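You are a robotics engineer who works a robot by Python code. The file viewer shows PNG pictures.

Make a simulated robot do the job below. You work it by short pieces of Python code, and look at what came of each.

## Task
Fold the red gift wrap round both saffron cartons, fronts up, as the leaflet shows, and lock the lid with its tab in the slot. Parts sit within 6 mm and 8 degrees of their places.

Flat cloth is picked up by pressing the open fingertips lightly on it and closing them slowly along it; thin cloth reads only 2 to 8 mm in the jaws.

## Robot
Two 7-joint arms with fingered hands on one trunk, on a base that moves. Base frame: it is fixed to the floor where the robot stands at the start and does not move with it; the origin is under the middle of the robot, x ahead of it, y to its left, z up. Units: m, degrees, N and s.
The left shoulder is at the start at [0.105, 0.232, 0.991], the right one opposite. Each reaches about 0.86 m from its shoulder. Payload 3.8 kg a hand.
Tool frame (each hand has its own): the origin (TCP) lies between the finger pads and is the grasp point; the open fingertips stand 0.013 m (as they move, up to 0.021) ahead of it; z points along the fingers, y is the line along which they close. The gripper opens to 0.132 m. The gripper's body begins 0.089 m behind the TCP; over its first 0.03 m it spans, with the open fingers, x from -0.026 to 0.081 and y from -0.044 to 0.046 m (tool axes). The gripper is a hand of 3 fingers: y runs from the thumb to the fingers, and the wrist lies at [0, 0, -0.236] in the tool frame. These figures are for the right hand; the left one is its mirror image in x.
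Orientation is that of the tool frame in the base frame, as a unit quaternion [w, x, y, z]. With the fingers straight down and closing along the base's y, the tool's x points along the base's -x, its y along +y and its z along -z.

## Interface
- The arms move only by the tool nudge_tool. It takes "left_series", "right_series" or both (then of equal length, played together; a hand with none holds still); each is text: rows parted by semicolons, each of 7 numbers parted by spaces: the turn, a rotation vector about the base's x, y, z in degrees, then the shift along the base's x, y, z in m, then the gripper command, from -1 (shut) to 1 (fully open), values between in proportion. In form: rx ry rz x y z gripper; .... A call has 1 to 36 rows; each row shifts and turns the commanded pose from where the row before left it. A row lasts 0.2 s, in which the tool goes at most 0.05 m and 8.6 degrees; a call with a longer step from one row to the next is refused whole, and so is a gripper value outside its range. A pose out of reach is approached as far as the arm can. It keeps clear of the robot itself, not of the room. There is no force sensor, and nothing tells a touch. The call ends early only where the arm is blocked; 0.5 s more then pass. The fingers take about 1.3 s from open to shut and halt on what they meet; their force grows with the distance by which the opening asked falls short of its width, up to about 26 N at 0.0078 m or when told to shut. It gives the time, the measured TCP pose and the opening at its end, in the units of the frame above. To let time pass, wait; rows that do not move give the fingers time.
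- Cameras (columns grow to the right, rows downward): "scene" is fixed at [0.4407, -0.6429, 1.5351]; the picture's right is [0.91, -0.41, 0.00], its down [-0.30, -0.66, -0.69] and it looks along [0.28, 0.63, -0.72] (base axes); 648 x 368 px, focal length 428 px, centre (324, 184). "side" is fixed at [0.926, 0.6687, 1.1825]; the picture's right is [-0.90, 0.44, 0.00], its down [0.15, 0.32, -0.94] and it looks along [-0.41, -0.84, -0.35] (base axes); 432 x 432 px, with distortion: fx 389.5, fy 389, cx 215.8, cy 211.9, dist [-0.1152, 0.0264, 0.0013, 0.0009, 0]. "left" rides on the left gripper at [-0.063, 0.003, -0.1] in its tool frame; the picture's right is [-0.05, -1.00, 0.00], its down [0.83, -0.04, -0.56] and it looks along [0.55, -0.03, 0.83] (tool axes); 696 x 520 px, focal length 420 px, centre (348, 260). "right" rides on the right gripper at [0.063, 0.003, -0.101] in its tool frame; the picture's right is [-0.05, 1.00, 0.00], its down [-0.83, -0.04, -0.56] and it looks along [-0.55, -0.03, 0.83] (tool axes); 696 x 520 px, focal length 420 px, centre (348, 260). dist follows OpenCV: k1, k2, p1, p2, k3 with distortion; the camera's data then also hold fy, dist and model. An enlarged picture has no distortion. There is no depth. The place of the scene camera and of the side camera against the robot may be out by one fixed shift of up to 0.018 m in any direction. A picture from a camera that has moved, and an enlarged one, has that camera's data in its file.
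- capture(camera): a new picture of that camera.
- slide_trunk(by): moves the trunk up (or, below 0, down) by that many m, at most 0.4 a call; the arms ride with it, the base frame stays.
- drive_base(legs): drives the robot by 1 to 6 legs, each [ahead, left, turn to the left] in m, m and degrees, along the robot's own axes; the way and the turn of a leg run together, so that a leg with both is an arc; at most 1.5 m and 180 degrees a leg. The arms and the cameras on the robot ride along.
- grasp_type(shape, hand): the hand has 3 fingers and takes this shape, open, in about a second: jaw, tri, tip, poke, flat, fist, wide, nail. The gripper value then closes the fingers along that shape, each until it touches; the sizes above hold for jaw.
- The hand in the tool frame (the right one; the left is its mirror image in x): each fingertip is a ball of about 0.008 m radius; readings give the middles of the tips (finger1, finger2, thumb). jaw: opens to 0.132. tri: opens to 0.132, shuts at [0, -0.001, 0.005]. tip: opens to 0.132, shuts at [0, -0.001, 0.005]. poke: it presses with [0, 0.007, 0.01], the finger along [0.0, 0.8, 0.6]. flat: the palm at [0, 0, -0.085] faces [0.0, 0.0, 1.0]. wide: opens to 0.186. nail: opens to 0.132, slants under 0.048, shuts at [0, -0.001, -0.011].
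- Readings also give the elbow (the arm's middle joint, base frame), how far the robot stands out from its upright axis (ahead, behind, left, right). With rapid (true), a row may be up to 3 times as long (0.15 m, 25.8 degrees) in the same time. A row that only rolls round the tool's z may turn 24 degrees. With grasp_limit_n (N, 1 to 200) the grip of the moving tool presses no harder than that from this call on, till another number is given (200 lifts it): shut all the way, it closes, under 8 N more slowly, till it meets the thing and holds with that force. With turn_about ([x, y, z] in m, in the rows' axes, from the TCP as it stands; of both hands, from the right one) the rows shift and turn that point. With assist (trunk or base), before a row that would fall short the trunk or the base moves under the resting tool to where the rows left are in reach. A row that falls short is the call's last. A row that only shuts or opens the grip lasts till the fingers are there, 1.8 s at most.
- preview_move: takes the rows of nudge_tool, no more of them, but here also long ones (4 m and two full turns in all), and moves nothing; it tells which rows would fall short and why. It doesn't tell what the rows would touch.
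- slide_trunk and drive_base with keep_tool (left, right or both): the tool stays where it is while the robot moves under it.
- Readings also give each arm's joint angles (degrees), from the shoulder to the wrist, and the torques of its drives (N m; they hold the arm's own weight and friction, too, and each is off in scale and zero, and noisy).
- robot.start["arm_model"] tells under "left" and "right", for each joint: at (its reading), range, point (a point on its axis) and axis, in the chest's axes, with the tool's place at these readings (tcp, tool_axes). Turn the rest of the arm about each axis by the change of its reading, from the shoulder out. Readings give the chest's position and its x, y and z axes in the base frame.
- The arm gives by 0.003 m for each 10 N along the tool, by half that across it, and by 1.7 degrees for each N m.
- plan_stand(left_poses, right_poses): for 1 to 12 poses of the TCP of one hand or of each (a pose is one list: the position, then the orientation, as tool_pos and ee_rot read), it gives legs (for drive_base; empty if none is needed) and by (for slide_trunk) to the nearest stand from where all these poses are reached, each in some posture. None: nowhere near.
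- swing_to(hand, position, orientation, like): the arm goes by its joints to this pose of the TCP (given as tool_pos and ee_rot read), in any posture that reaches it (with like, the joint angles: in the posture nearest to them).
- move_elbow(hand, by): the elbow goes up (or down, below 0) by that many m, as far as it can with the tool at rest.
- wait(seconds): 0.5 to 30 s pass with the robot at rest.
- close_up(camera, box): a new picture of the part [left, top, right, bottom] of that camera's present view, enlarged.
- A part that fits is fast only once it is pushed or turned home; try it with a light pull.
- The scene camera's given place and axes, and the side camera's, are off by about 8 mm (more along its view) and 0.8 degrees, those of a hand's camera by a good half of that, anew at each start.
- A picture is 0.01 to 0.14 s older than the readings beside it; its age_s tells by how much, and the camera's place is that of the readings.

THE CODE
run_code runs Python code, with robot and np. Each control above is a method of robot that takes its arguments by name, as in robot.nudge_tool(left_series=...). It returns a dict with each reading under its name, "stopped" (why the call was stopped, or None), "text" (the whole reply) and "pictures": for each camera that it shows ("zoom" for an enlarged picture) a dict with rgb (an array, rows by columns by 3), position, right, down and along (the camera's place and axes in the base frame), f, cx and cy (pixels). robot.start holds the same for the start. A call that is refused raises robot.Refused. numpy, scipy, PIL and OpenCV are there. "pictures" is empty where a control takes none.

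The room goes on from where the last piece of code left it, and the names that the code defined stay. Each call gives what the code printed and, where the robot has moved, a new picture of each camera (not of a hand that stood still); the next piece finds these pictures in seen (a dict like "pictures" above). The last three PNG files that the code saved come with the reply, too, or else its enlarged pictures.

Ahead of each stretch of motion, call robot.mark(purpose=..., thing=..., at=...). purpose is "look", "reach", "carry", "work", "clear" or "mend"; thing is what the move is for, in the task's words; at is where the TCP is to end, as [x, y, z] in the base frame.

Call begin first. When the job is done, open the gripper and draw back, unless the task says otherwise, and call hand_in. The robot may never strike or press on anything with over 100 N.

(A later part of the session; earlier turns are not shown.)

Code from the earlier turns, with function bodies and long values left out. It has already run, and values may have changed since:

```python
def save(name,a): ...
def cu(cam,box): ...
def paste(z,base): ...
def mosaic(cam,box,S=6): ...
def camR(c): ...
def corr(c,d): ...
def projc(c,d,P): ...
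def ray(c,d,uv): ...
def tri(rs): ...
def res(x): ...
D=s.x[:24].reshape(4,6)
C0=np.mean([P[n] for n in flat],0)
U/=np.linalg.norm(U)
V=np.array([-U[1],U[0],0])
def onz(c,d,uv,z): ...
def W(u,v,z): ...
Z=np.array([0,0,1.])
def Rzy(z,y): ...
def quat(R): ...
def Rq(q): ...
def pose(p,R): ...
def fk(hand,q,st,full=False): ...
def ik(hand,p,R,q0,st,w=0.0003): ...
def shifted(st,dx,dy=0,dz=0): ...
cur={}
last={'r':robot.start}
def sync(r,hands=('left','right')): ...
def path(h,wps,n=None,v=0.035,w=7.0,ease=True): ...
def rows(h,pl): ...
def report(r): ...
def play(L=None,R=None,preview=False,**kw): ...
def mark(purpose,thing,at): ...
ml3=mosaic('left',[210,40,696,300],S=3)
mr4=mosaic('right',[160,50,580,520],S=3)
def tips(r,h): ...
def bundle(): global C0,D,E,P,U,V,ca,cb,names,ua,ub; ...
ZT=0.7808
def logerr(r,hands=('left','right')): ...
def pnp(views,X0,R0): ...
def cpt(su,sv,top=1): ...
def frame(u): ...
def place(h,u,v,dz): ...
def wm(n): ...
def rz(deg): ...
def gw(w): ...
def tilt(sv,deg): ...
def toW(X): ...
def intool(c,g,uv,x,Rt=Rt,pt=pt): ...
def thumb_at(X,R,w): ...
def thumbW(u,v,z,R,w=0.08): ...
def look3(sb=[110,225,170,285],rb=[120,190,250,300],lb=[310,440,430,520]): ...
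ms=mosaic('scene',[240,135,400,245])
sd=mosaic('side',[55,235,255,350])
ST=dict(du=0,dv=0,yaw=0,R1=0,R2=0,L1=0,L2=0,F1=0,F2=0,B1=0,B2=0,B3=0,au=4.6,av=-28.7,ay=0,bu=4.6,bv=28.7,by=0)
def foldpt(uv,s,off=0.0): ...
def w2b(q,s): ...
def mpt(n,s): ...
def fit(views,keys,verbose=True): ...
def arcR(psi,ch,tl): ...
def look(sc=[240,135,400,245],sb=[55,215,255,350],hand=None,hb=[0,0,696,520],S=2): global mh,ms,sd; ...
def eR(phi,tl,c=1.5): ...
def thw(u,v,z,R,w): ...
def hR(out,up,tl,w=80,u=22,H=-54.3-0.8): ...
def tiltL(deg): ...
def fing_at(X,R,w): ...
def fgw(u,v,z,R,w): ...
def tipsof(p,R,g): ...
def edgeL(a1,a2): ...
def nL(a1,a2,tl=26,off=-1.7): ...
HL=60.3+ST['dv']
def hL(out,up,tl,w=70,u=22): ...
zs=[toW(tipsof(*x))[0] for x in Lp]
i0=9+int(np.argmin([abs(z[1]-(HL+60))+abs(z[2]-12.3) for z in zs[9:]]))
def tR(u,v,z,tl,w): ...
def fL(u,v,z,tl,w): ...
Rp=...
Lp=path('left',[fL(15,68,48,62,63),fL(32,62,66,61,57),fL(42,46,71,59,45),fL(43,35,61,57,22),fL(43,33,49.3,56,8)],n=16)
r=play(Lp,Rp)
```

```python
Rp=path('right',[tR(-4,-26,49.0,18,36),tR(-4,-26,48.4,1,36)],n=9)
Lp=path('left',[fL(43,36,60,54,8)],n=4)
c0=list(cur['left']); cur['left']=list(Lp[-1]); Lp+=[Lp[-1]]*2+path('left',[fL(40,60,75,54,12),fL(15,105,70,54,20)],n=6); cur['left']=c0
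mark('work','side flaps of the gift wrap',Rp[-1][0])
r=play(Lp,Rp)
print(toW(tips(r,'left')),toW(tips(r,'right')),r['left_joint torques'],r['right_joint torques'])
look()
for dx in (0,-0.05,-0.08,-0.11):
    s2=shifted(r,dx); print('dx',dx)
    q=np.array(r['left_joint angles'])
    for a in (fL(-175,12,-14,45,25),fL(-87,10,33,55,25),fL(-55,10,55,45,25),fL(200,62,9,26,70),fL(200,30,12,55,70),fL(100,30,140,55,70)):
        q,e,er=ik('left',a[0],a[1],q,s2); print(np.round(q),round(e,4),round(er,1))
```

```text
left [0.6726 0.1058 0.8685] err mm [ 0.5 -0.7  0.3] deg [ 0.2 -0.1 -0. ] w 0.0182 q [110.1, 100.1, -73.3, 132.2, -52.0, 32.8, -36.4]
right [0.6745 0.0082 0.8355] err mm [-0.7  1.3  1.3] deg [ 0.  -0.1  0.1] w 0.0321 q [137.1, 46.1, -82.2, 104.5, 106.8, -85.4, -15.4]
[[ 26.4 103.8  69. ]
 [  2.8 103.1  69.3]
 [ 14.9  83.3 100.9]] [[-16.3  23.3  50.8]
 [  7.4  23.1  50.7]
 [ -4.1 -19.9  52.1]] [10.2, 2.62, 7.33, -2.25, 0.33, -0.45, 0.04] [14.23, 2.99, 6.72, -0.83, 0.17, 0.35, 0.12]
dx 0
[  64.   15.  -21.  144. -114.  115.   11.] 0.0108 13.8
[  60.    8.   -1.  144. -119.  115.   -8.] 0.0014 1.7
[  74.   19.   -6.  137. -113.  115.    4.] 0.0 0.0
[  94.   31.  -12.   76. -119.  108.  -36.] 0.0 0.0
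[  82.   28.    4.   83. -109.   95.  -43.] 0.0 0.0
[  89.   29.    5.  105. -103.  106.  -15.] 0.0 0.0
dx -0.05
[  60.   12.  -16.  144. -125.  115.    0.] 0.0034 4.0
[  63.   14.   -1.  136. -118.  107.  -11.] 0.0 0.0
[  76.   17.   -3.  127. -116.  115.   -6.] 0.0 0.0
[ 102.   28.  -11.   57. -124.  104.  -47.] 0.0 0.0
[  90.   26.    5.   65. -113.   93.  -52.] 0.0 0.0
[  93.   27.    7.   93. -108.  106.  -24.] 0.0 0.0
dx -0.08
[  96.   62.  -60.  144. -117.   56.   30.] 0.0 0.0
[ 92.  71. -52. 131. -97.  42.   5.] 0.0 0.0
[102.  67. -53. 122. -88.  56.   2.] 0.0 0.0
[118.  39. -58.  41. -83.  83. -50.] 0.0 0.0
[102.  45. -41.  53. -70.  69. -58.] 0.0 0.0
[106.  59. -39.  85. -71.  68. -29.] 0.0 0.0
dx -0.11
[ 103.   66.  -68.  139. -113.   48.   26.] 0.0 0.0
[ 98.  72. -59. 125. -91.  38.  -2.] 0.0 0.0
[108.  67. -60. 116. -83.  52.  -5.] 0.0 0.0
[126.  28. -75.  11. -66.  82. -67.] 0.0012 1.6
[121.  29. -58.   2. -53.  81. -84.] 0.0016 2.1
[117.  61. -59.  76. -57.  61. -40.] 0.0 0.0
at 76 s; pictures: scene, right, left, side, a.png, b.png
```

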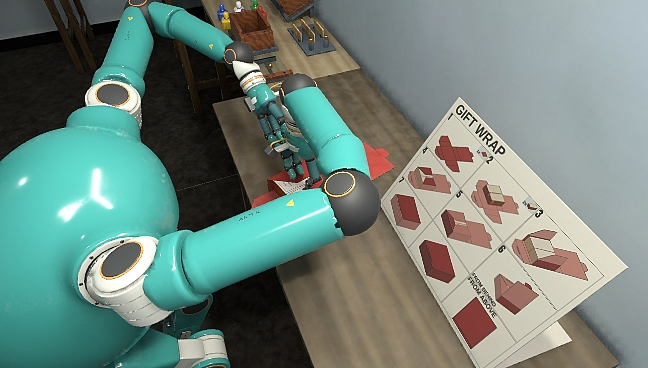

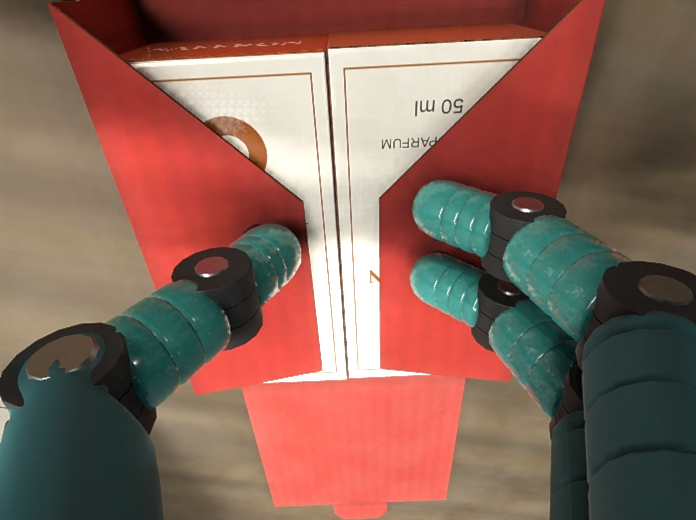

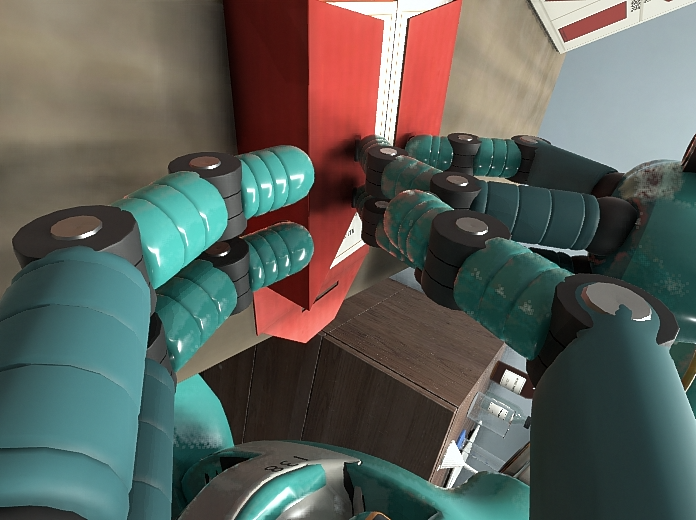

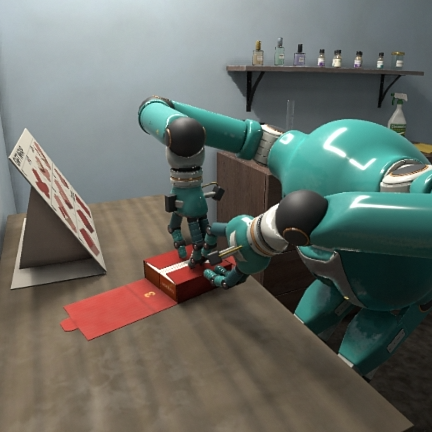

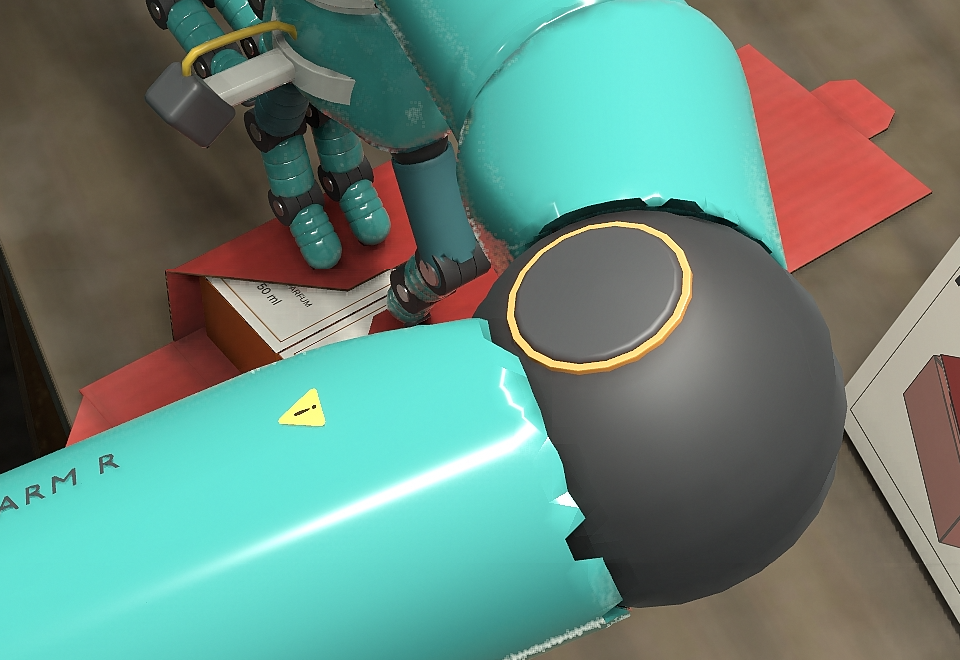

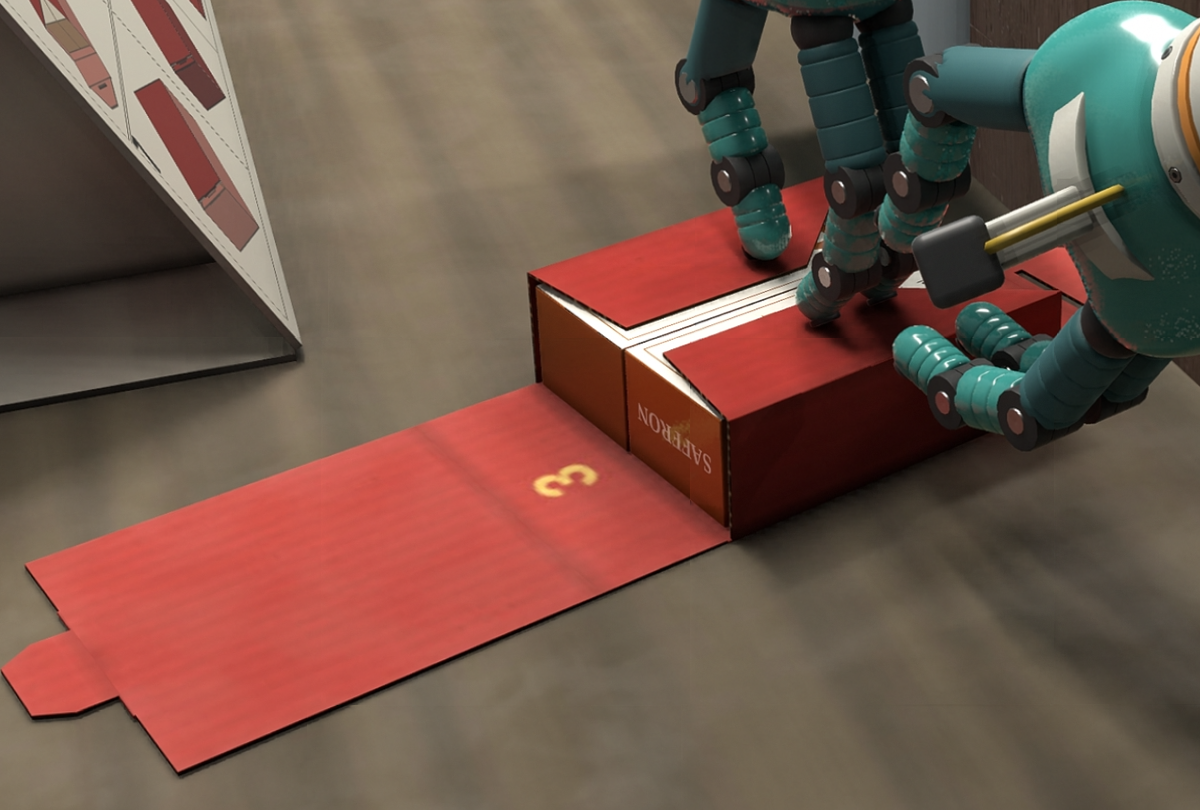

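```python
ST.update(R1=90,R2=90,L1=90,L2=90)
fit([(ms,0,dict(FL=(173,339),FwL=(80,391),lidR=(932,192),lidL=(749,45),tR=(895,112),LwFo=(166,272),LtFo=(347,290))),
     (sd,1,dict(lidR=(26,566),lidL=(180,772),BL=(731,541),BR=(541,382),RtBo=(627,327),RwBo=(529,273),LtBo=(664,352),LwBo=(729,419),LwFo=(1061,292)))],['du','dv','yaw','R1','R2','L1','L2'])
mark('reach','slot flap of the gift wrap',cur['left'][0]+[-0.09,0,0])
rb=last['r']
r=robot.drive_base(legs=[[-0.09,0,0]],keep_tool='right'); last['r']=r
print(r['text'])
print(toW(tips(r,'right')))
```

```text
{'du': -1.1, 'dv': -0.4, 'yaw': 0.1, 'R1': 88.7, 'R2': 93.4, 'L1': 91.1, 'L2': 91.3} rms 1.39
{}
{'BR': [-4, 0], 'LtBo': [-3, 0]}
t: 77.9
left_tool_pos: [0.5802, 0.106, 0.8682]
left_ee_rot: [0.051, -0.098, 0.886, -0.45]
left_gripper_width: 0.0183
left_shape: jaw
left_fingertips: [[-0.0111, 0.0187, 0.0062], [0.0125, 0.018, 0.0065], [0.0004, -0.0192, 0.0039]]
left_joint angles: [110.1, 99.8, -74.2, 132.1, -52.1, 32.3, -36.8]
left_joint torques: [10.2, 3.58, 7.43, -1.85, 0.29, -0.53, 0.09]
left_elbow: [0.3576, 0.5274, 1.0476]
right_tool_pos: [0.6737, 0.0083, 0.836]
right_ee_rot: [0.0, -0.112, 0.994, 0.009]
right_gripper_width: 0.0355
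right_shape: jaw
right_fingertips: [[0.0119, 0.0255, 0.0051], [-0.0121, 0.0248, 0.0048], [-0.0003, -0.0253, 0.0037]]
right_joint angles: [135.1, 41.3, -83.7, 83.2, 105.5, -88.0, -32.1]
right_joint torques: [15.09, 2.71, 6.13, -0.74, 0.12, 0.34, 0.17]
right_elbow: [0.5502, -0.2677, 1.0705]
trunk travel left (down, up): [-0.277, 0.204]
robot x, y, heading: [0.1307, 0.0019, -0.0]
stands out: [0.588, 0.294, 0.6, 0.332]
chest position: [0.1908, -0.0003, 0.9804]
chest axes: [[0.8313, 0.0, -0.5558], [0.0, 1.0, 0.0], [0.5558, 0.0, 0.8313]]
[[-17.1  28.   50.5]
 [  6.9  27.3  50.9]
 [ -4.8 -22.8  51. ]]
at 78 s; pictures: scene, left, side
```

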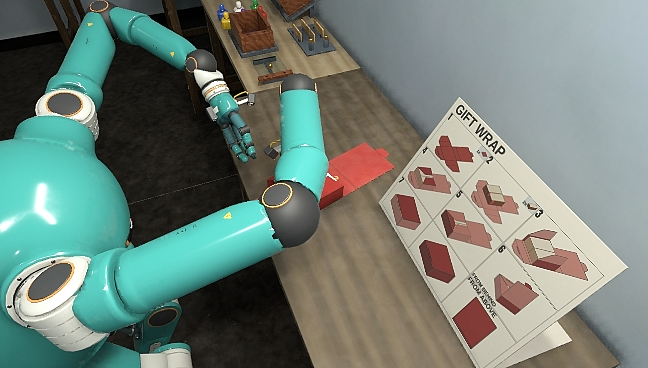

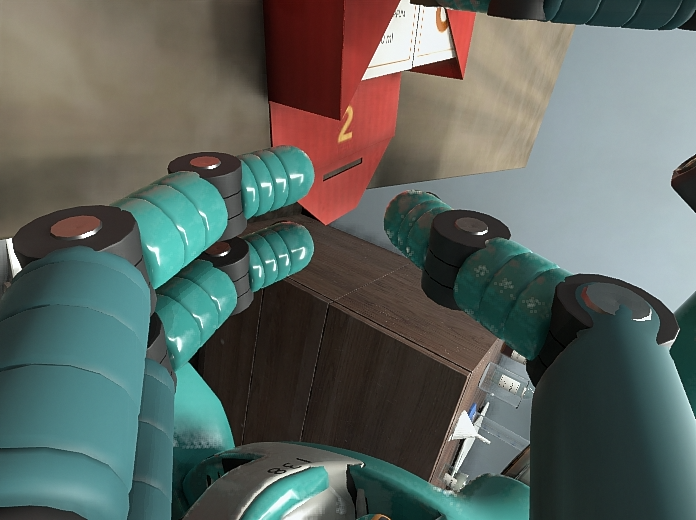

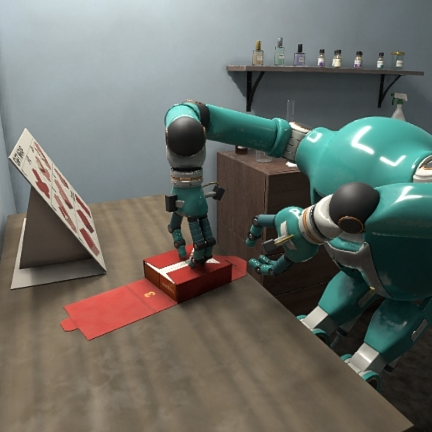

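```python
cur['left'][0]=cur['left'][0]+np.array([-0.0926,0.0002,-0.0002])
print('table edge',toW(onz(mr4,D[2],(1133,1190),ZT)),toW(onz(mr4,D[2],(1112,1405),ZT)),toW(onz(ml3,D[3],(790,700),ZT)),toW(onz(ml3,D[3],(1040,719),ZT)))
sl=seen['left']; print('flap tip',toW(onz(sl,D[3],(327,226),C0[2])),toW(onz(sl,D[3],(358,207),C0[2])))
def lead(u,v,z,tl,w=20): return fL(u-12,v,z,tl,w)
HF=-67.2
wp=[lead(-135,60,52,52),lead(-166,22,15,48),lead(-166,9,-15,45),lead(-149,8,-15.5,45)]
Lp=path('left',wp,v=0.022,w=4)
c0=list(cur['left']); cur['left']=list(Lp[-1])
Lp+=path('left',[lead(-148.5,8,-2,45),lead(HF-79,8,11,45),lead(HF-70,9,18,46),lead(HF-59,12,20,47),lead(HF-48,16,22,48),lead(HF-36,21,26,49),lead(HF-24,26,31,50),lead(HF-10.8,30,34,50)],v=0.009,w=3); cur['left']=c0
print(len(Lp)); print(np.array([toW(tipsof(*x))[1] for x in Lp]).T)
play(Lp,None,preview=True)
```

```text
table edge [[-141.4  -30.     0. ]] [[-113.3   78.4    0. ]] [[-115.5   56.6   -0. ]] [[-139.1  -31.7    0. ]]
flap tip [[-150.9   15.7    1.1]] [[-150.3  -19.     1.1]]
28
[[ -67.5  -79.7  -94.7 -108.7 -121.6 -133.4 -145.1 -156.6 -164.6 -167.  -166.4 -155.6 -149.  -149.  -148.8 -148.4 -147.1 -143.3 -135.9 -128.2 -120.6 -113.2
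  -106.1  -99.2  -92.2  -84.9  -79.8  -78. ]
 [ 122.3  112.3   99.4   86.8   74.2   61.8   49.4   37.    25.9   16.2    9.2    8.1    8.1    8.1    8.1    8.1    8.1    8.2    9.3   11.5   14.    16.9
    19.8   22.8   25.7   28.2   29.6   30.1]
 [  69.7   68.8   66.4   62.7   58.    52.7   45.4   34.    20.5    3.1  -14.6  -15.5  -15.6  -13.7   -8.3   -0.3    8.1   14.5   18.3   19.6   20.9   22.4
    24.8   27.6   30.6   32.6   33.7   33.9]]
every row is in reach
left fingertips at the last pose, as now bent (base frame): [[0.598, 0.017, 0.814], [0.574, 0.012, 0.814], [0.591, -0.007, 0.844]]
at 78 s; pictures: scene, side
```

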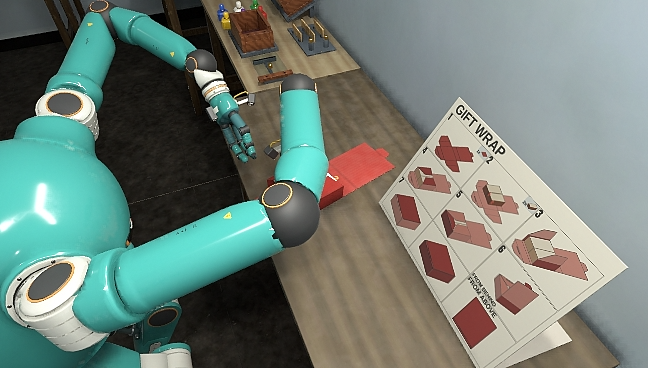

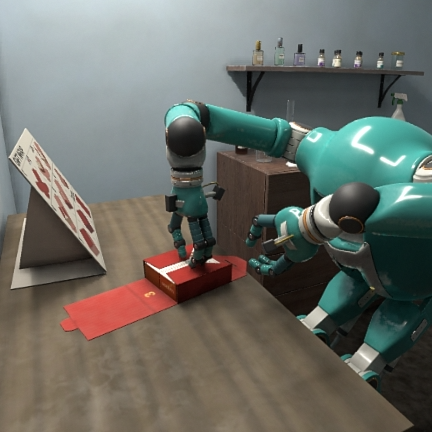

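```python
wp=[lead(-135,60,52,52,40),lead(-165,22,15,48,60),lead(-164,9,-14,46,65),lead(-144,8,-14,46,65)]
Lp=path('left',wp,v=0.022,w=4)
c0=list(cur['left']); cur['left']=list(Lp[-1])
Lp+=path('left',[lead(-144,8,-2,46,65),lead(HF-75,8,11.5,46,65),lead(HF-68,9,18,46,65),lead(HF-59,12,20,47,65),lead(HF-48,16,22,48,65),lead(HF-36,21,26,49,60),lead(HF-24,26,31,50,40),lead(HF-10.8,30,34,50,22)],v=0.008,w=3); cur['left']=c0
print(len(Lp)); play(Lp,None,preview=True)
mark('work','front wall and slot flap of the gift wrap',Lp[-1][0])
r=play(Lp,None)
print(toW(tips(r,'left')),r['left_joint torques'])
look(hand='right',hb=[0,0,696,300],S=2)
```

```text
30
every row is in reach
left fingertips at the last pose, as now bent (base frame): [[0.598, 0.017, 0.816], [0.575, 0.012, 0.816], [0.591, -0.008, 0.845]]
left [0.5873 0.0077 0.8336] err mm [ 0.6 -0.7  1.1] deg [0.4 0.1 0.3] w 0.0293 q [84.1, 65.9, -38.5, 129.7, -95.4, 56.9, 1.8]
right [0.6739 0.0076 0.8367] err mm [-1.3  0.7  2.5] deg [ 0.1 -0.2  0.1] w 0.0356 q [135.3, 41.3, -84.1, 83.2, 105.7, -87.7, -32.2]
[[ -77.7   31.4   32.9]
 [-101.6   30.9   36. ]
 [ -89.4    6.4   66.4]] [14.31, 4.65, 7.92, -0.02, -0.62, -0.86, 0.0]
at 85 s; pictures: scene, left, side, a.png, b.png, c.png
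```

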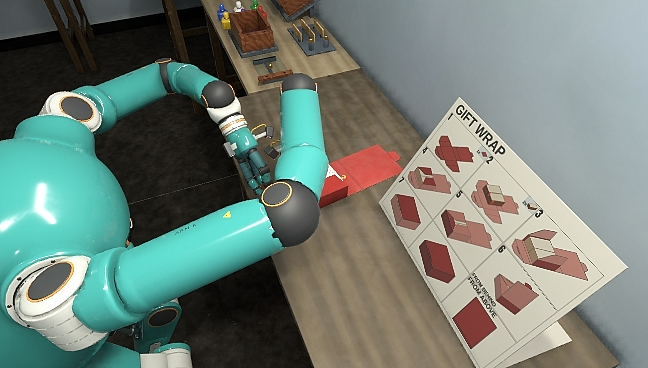

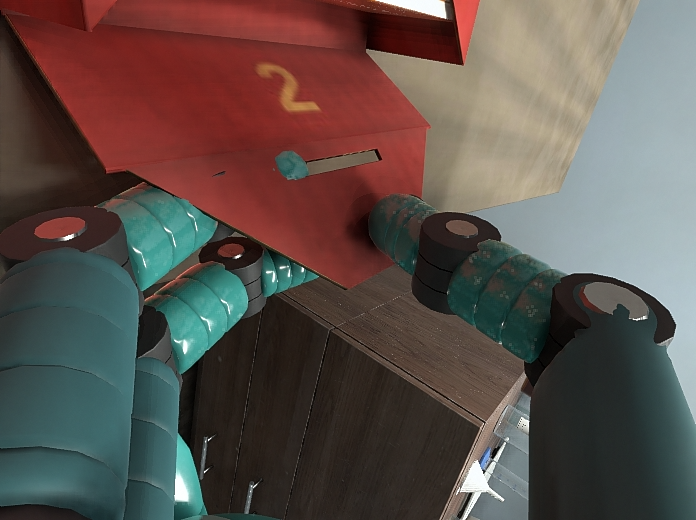

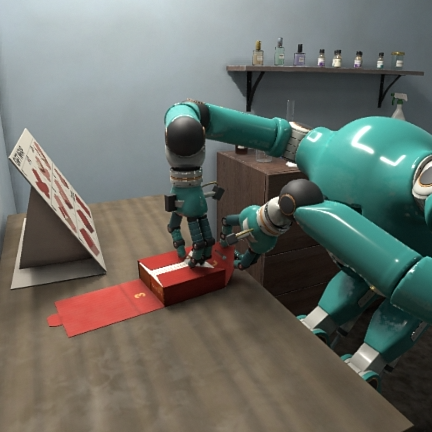

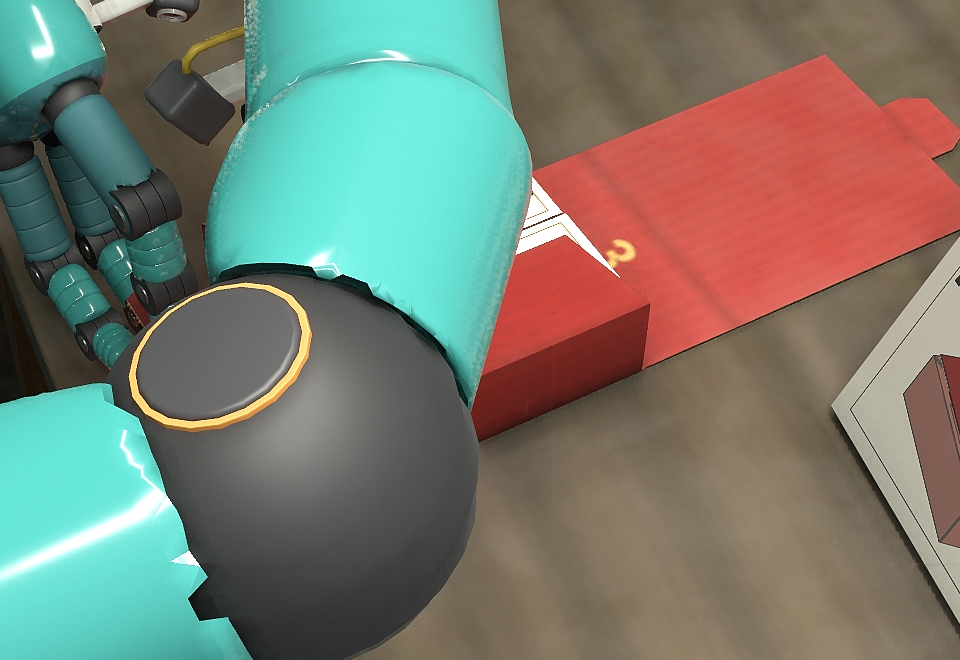

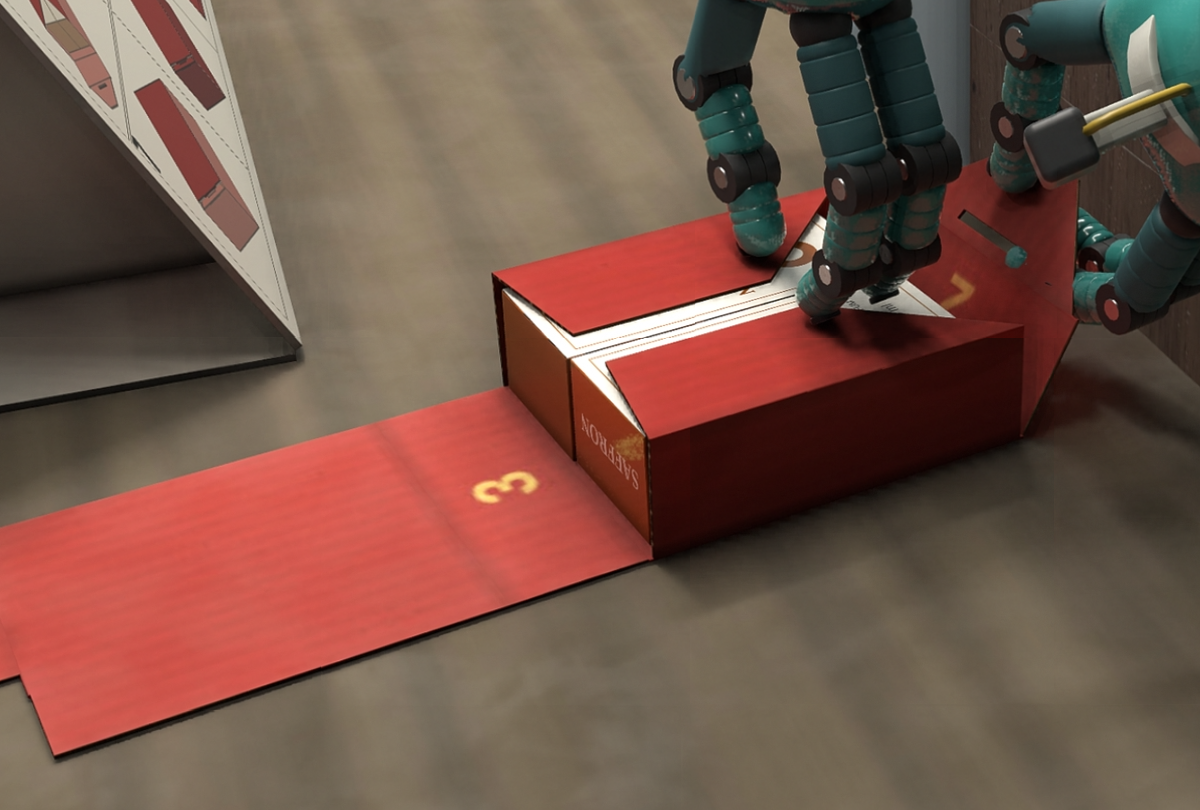

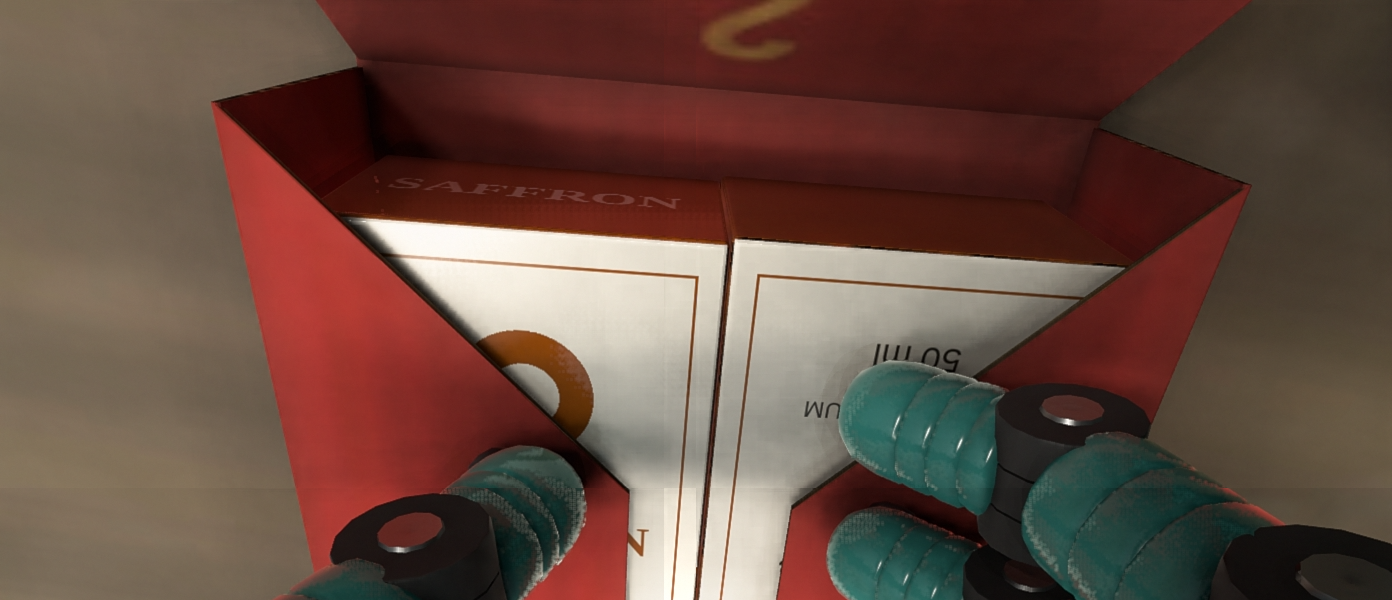

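```python
sl=seen['left']; ST.update(F1=45,F2=15,du=20,yaw=-4)
fit([(ms,0,dict(lidL=(825,55),BR=(643,369),RwBo=(650,304),RtBo=(566,235))),
     (sd,1,dict(lidL=(54,756),BL=(653,559),BR=(506,386),RtBo=(573,333),RwBo=(493,274),LtBo=(608,361),LwBo=(650,437),LwFo=(1024,325),FL=(1022,435),FwL=(1079,318),sRi=(957,217))),
     (mh,2,dict(RwFo=(214,102),LwFo=(1251,186),RtFo=(629,490),LtFo=(791,507),FR=(360,63),FL=(1099,122),aFL=(727,243),bFR=(734,239),aFRb=(385,156),bFLb=(1043,200),aFR=(340,216))),
     (sl,3,dict(FwL=(108,172),FwR=(431,126),FtL=(347,289),FR=(367,50),sRi=(377,149),sRo=(383,160)))],['du','dv','yaw','R1','R2','L1','L2','F1','F2','au','av','bu','bv'])
r=last['r']
def toB(X,s=ST):
    q=toW(X)-[s['du'],s['dv'],0]; return np.round(q@rz(s['yaw']),1)
print(toB(tips(r,'left')),toB(tips(r,'right')))
```

```text
{'du': 16.6, 'dv': 2.4, 'yaw': -6.8, 'R1': 85.1, 'R2': 97.0, 'L1': 89.0, 'L2': 91.3, 'F1': 58.5, 'F2': -17.9, 'au': 6.3, 'av': -30.0, 'bu': 5.3, 'bv': 25.7} rms 2.52
{}
{'LtBo': [-3, 1], 'LwBo': [1, 6], 'LwFo': [0, 4]}
{'RtFo': [3, 6], 'LtFo': [-2, 4], 'FL': [4, 3], 'aFL': [3, 4], 'aFRb': [3, 0], 'bFLb': [-2, 3], 'aFR': [-36, -3]}
{}
[[ -97.1   17.6   32.9]
 [-120.7   14.2   36. ]
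 [-105.7   -8.6   66.4]] [[-35.9  21.4  51.4]
 [-12.4  22.9  51.6]
 [-18.1 -28.3  51.8]]
at 85 s; pictures: none, as the robot has not moved
```

```python
def rebase():
    global C0,U,V
    c=W(ST['du']/1000,ST['dv']/1000,C0[2]); U=rz(ST['yaw'])@U; V=np.cross(Z,U); C0=c; ST.update(du=0,dv=0,yaw=0)
    print('frame',C0,np.degrees(np.arctan2(U[1],U[0])))
rebase()
print(toW(tipsof(*cur['left'])),toW(tipsof(*cur['right'])))
a=tR(-2,-26,49.6,1,36)
Rp=path('right',[(cur['right'][0]+Z*0.0015,None),a],n=6)
Rp+=[tR(-2,-26,48.6,1,36)]
l0=lead(-99.5,17,30,56,54)
Lp=[tuple(cur['left'])]*4+path('left',[l0],n=5)
mark('mend','side flaps and slot flap of the gift wrap',a[0])
r=play(Lp,Rp)
print(toW(tips(r,'left')),toW(tips(r,'right')))
look(sb=[40,215,255,350])
```

```text
frame [0.6949 0.0131 0.7819] 5.917730536556617
[[-121.    13.4   33.9]
 [ -97.2   16.2   33.9]
 [-106.2   -9.4   63.7]] [[-35.3  20.3  48.8]
 [-11.4  23.2  48.8]
 [-17.1 -30.4  48.4]]
left [0.585  0.0029 0.8441] err mm [ 1.2 -0.3  1.6] deg [-0.  0.  0.] w 0.057 q [80.1, 65.2, -35.2, 126.3, -85.5, 52.8, -13.3]
right [0.691  0.0148 0.8366] err mm [-1.8  1.2  2.2] deg [-0.1  0.1  0. ] w 0.0359 q [135.2, 38.4, -84.4, 76.9, 105.5, -88.4, -28.7]
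[[ -97.9   19.6   27.9]
 [-122.6   16.8   31.5]
 [-110.   -22.1   91.9]] [[-16.2  27.2  50.7]
 [  8.4  27.   51.4]
 [ -4.  -25.3  52.3]]
at 87 s; pictures: scene, right, left, side, a.png, b.png
```

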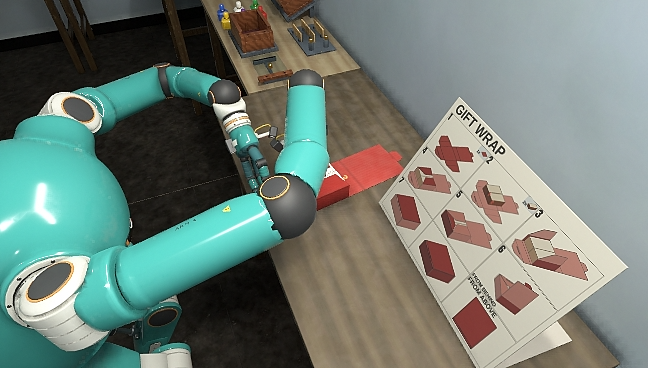

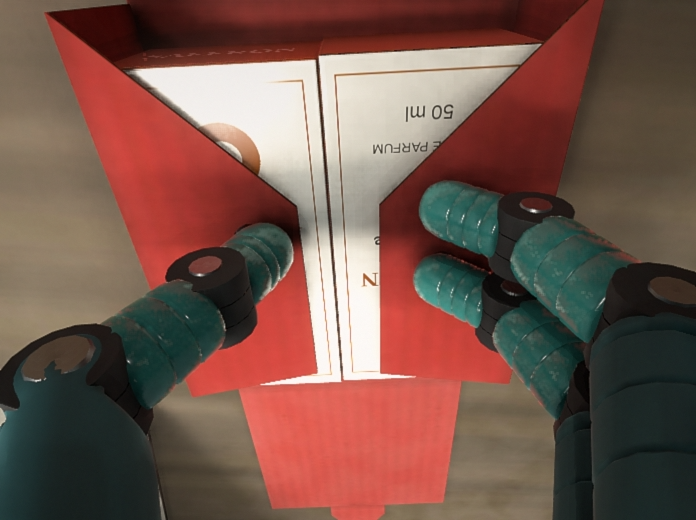

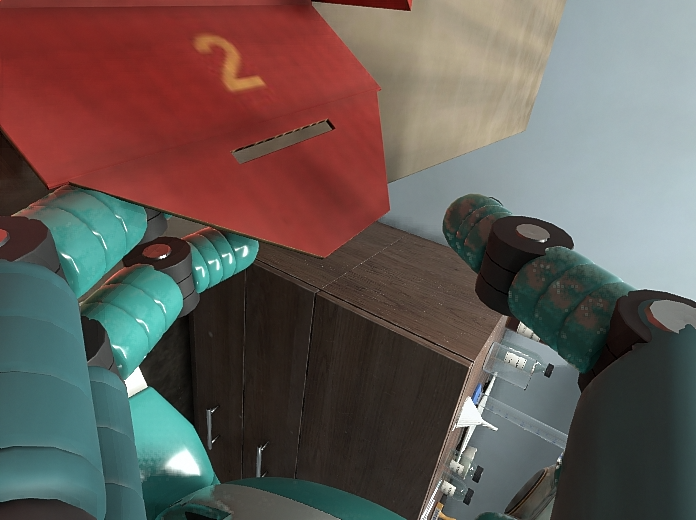

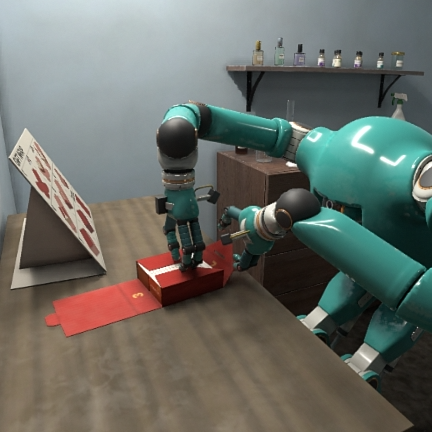

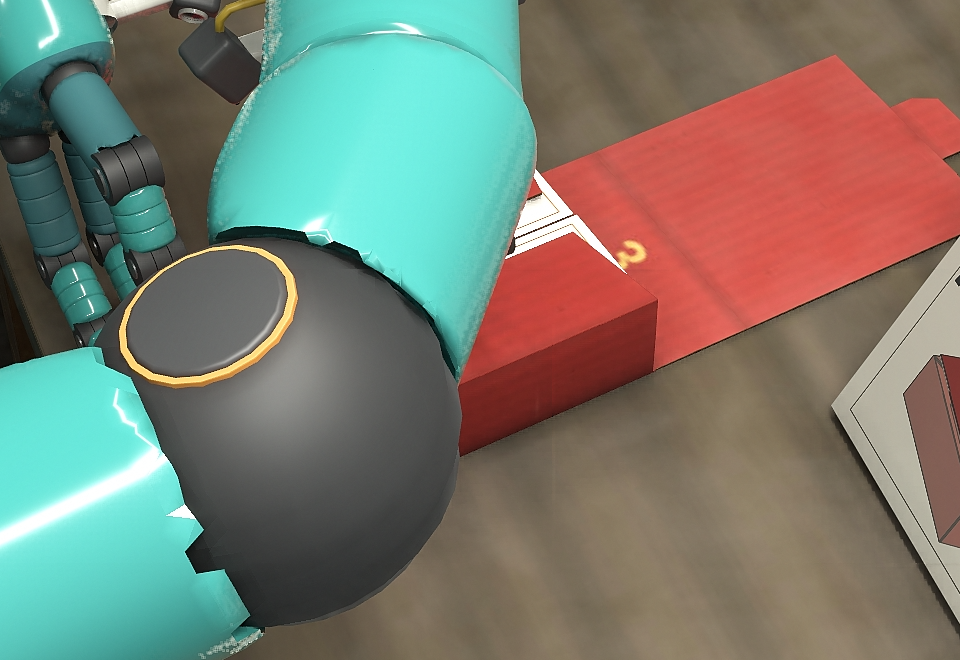

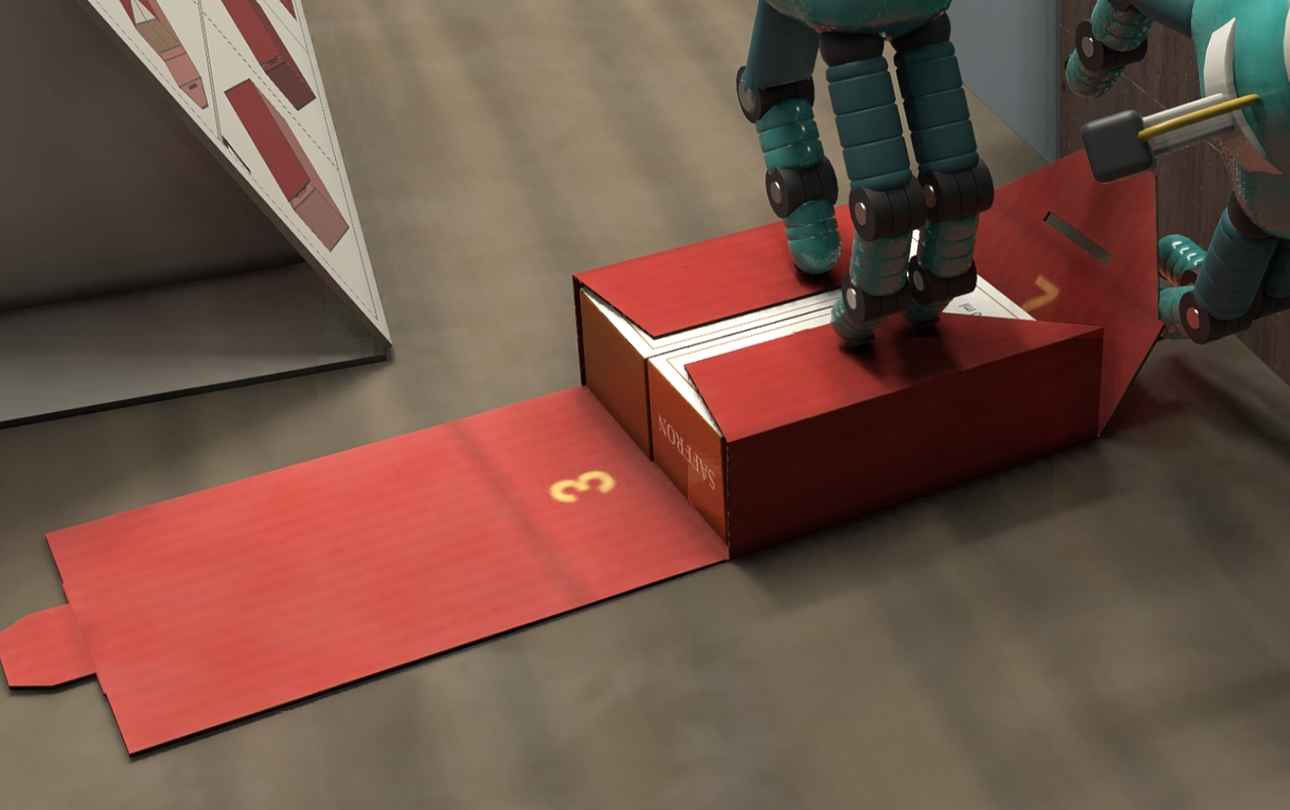

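```python
sl=seen['left']; sr=seen['right']
fit([(ms,0,dict(lidL=(836,55),BR=(653,371),RwBo=(658,301),RtBo=(574,233))),
     (sd,1,dict(lidL=(130,753),lidR=(46,534),BL=(729,558),BR=(583,386),RtBo=(654,336),RwBo=(573,276),LtBo=(685,364),LwBo=(728,442),LwFo=(1103,327),FL=(1100,435),FwL=(1162,325),sRi=(1044,218),FtL=(1155,173))),
     (sr,2,dict(RwFo=(47,12),RtFo=(297,207),LtFo=(380,203),aFL=(317,60),bFR=(321,57),lidR=(273,508),lidL=(443,502))),
     (sl,3,dict(FwL=(52,189),FwR=(381,90),FtL=(324,258),FtR=(389,211),sRi=(329,119),sRo=(335,127),sLi=(232,153),sLo=(241,165)))],['du','dv','yaw','R1','R2','L1','L2','F1','F2','B1','au','av','bu','bv'])
print(last['r']['left_fingertips'],last['r']['left_joint torques'],last['r']['right_joint torques'])
```

```text
{'du': 3.2, 'dv': -2.0, 'yaw': -0.3, 'R1': 87.6, 'R2': 94.9, 'L1': 88.0, 'L2': 93.4, 'F1': 54.4, 'F2': -3.6, 'B1': 0.2, 'au': 5.0, 'av': -31.1, 'bu': 4.8, 'bv': 25.0} rms 1.83
{}
{'LwFo': [0, 3], 'FL': [0, 3]}
{'RwFo': [-1, 3], 'RtFo': [1, 4], 'LtFo': [-2, 7]}
{'FwR': [4, 0], 'FtL': [4, 3], 'FtR': [4, 2], 'sRo': [4, 3]}
[[-0.0125, 0.0396, 0.0045], [0.0122, 0.0351, 0.0048], [-0.0003, -0.0367, 0.0033]] [14.53, 4.99, 7.27, 0.01, -0.03, -0.68, 0.06] [16.18, 2.5, 5.85, -0.8, 0.25, 0.33, 0.14]
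at 87 s; pictures: none, as the robot has not moved
```

```python
rebase()
Rp=path('right',[tR(-2,-26,46.8,1,36)],n=3)
Lp=[tuple(cur['left'])]*1+path('left',[lead(-93,24,29,58,54),lead(-85,31,32,59,53),lead(-76.8,36,34,60,52)],n=8)
mark('work','front wall of the gift wrap',Lp[-1][0])
r=play(Lp,Rp)
print(toW(tips(r,'left')),toW(tips(r,'right')),r['left_fingertips'],r['left_joint torques'],r['right_joint torques'])
look(sb=[40,215,255,350])
```

```text
frame [0.6983 0.0114 0.7819] 5.621253826202059
left [0.6088 0.0245 0.8472] err mm [ 1.2 -1.5  0.5] deg [ 0.1 -0.   0.1] w 0.0531 q [76.0, 67.2, -31.6, 121.3, -76.9, 50.6, -25.1]
right [0.6938 0.0135 0.8357] err mm [-2.4  1.5  3.1] deg [-0.1  0.1  0.3] w 0.0356 q [135.2, 38.5, -84.3, 76.4, 105.4, -88.6, -29.2]
[[ -75.4   33.8   34.7]
 [-100.2   35.2   34.4]
 [ -87.5    0.5   96.5]] [[-16.9  27.5  49.8]
 [  7.7  27.4  50.5]
 [ -4.4 -22.4  49.7]] [[-0.0124, 0.0335, 0.0055], [0.0124, 0.0344, 0.0044], [-0.0003, -0.0367, 0.0033]] [13.71, 5.89, 8.05, 0.03, 0.02, -0.56, 0.0] [14.97, 3.59, 5.25, -1.0, -0.02, 0.34, 0.11]
at 89 s; pictures: scene, left, side, a.png, b.png
```

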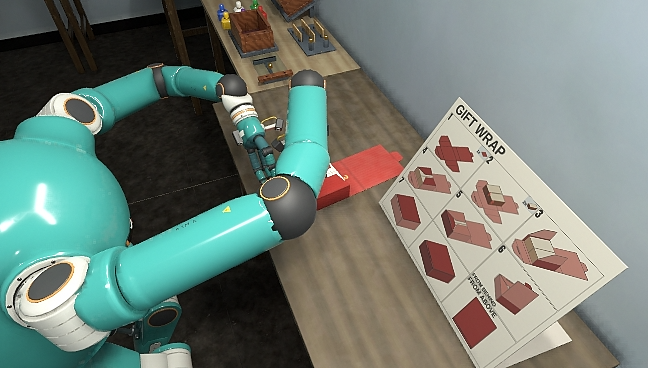

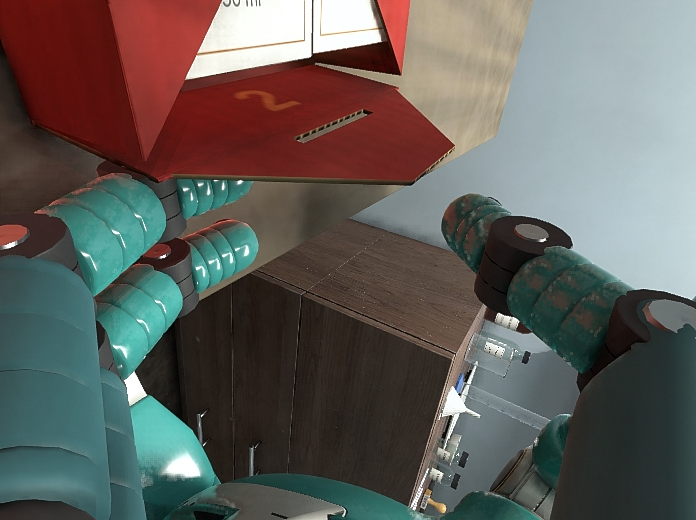

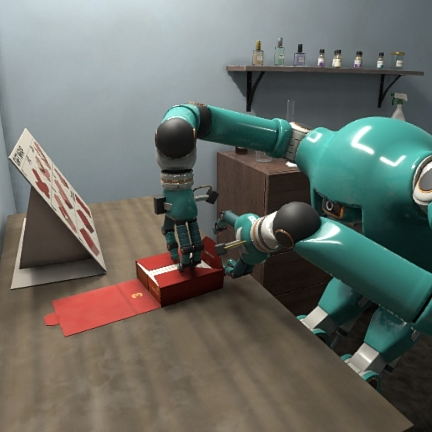

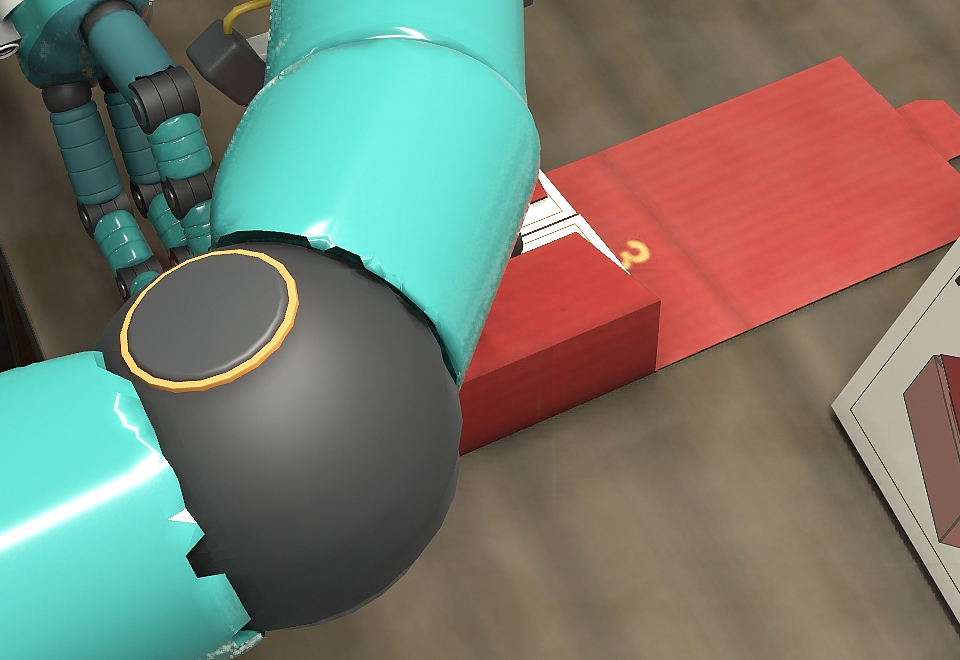

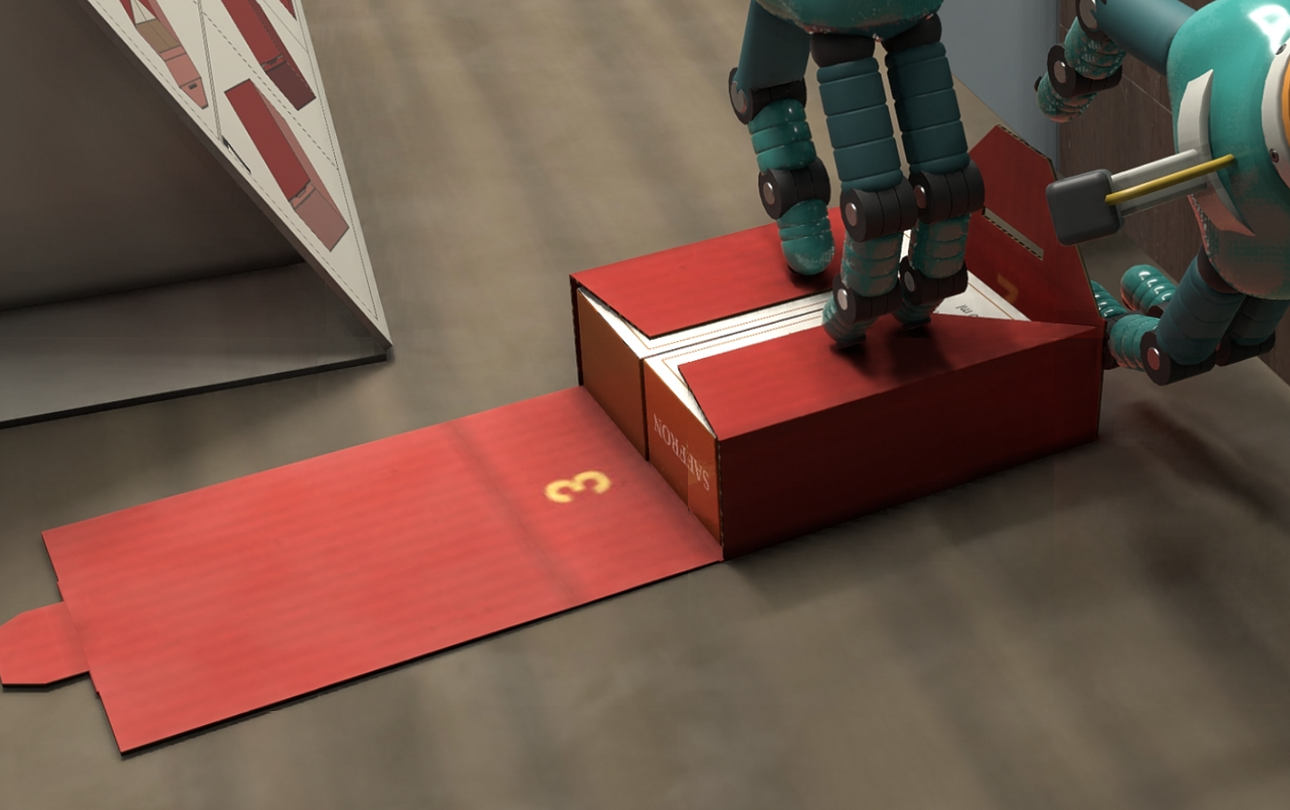

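```python
Lp=path('left',[lead(-77,28,50,62,30),lead(-72,18,69,62,12),lead(-56,17,73,61,10),lead(-45,20,65,55,10),lead(-43,22,53,48,10)],n=14)
play(Lp,None,preview=True)
mark('work','slot flap of the gift wrap',Lp[-1][0])
r=play(Lp,None)
print(toW(tips(r,'left')),toW(tips(r,'right')),r['left_fingertips'],r['left_joint torques'],r['right_joint torques'])
look(sb=[40,215,255,350],hand='right',hb=[0,0,696,300],S=2)
```

```text
every row is in reach
left fingertips at the last pose, as now bent (base frame): [[0.653, 0.042, 0.819], [0.629, 0.04, 0.819], [0.646, -0.005, 0.872]]
left [0.6433 0.0225 0.8495] err mm [ 1.4 -0.6  2.8] deg [ 0.  -0.1  0.2] w 0.0104 q [89.6, 63.4, -38.5, 112.5, -79.8, 63.3, -20.6]
right [0.6939 0.013  0.8358] err mm [-2.3  1.   3.2] deg [-0.1  0.1  0.3] w 0.0364 q [135.2, 38.5, -84.3, 76.4, 105.4, -88.7, -29.3]
[[-40.8  22.5  53. ]
 [-65.7  20.7  57.1]
 [-53.7   3.9  76. ]] [[-16.9  27.   49.9]
 [  7.7  26.9  50.6]
 [ -3.5 -25.7  51. ]] [[-0.0129, 0.0158, 0.006], [0.012, 0.0115, 0.0045], [0.0001, -0.0138, 0.0044]] [14.31, 5.27, 6.68, 0.38, 0.19, -0.16, 0.09] [15.17, 2.78, 5.34, -0.9, 0.04, 0.51, 0.11]
at 93 s; pictures: scene, left, side, a.png, b.png, c.png
```

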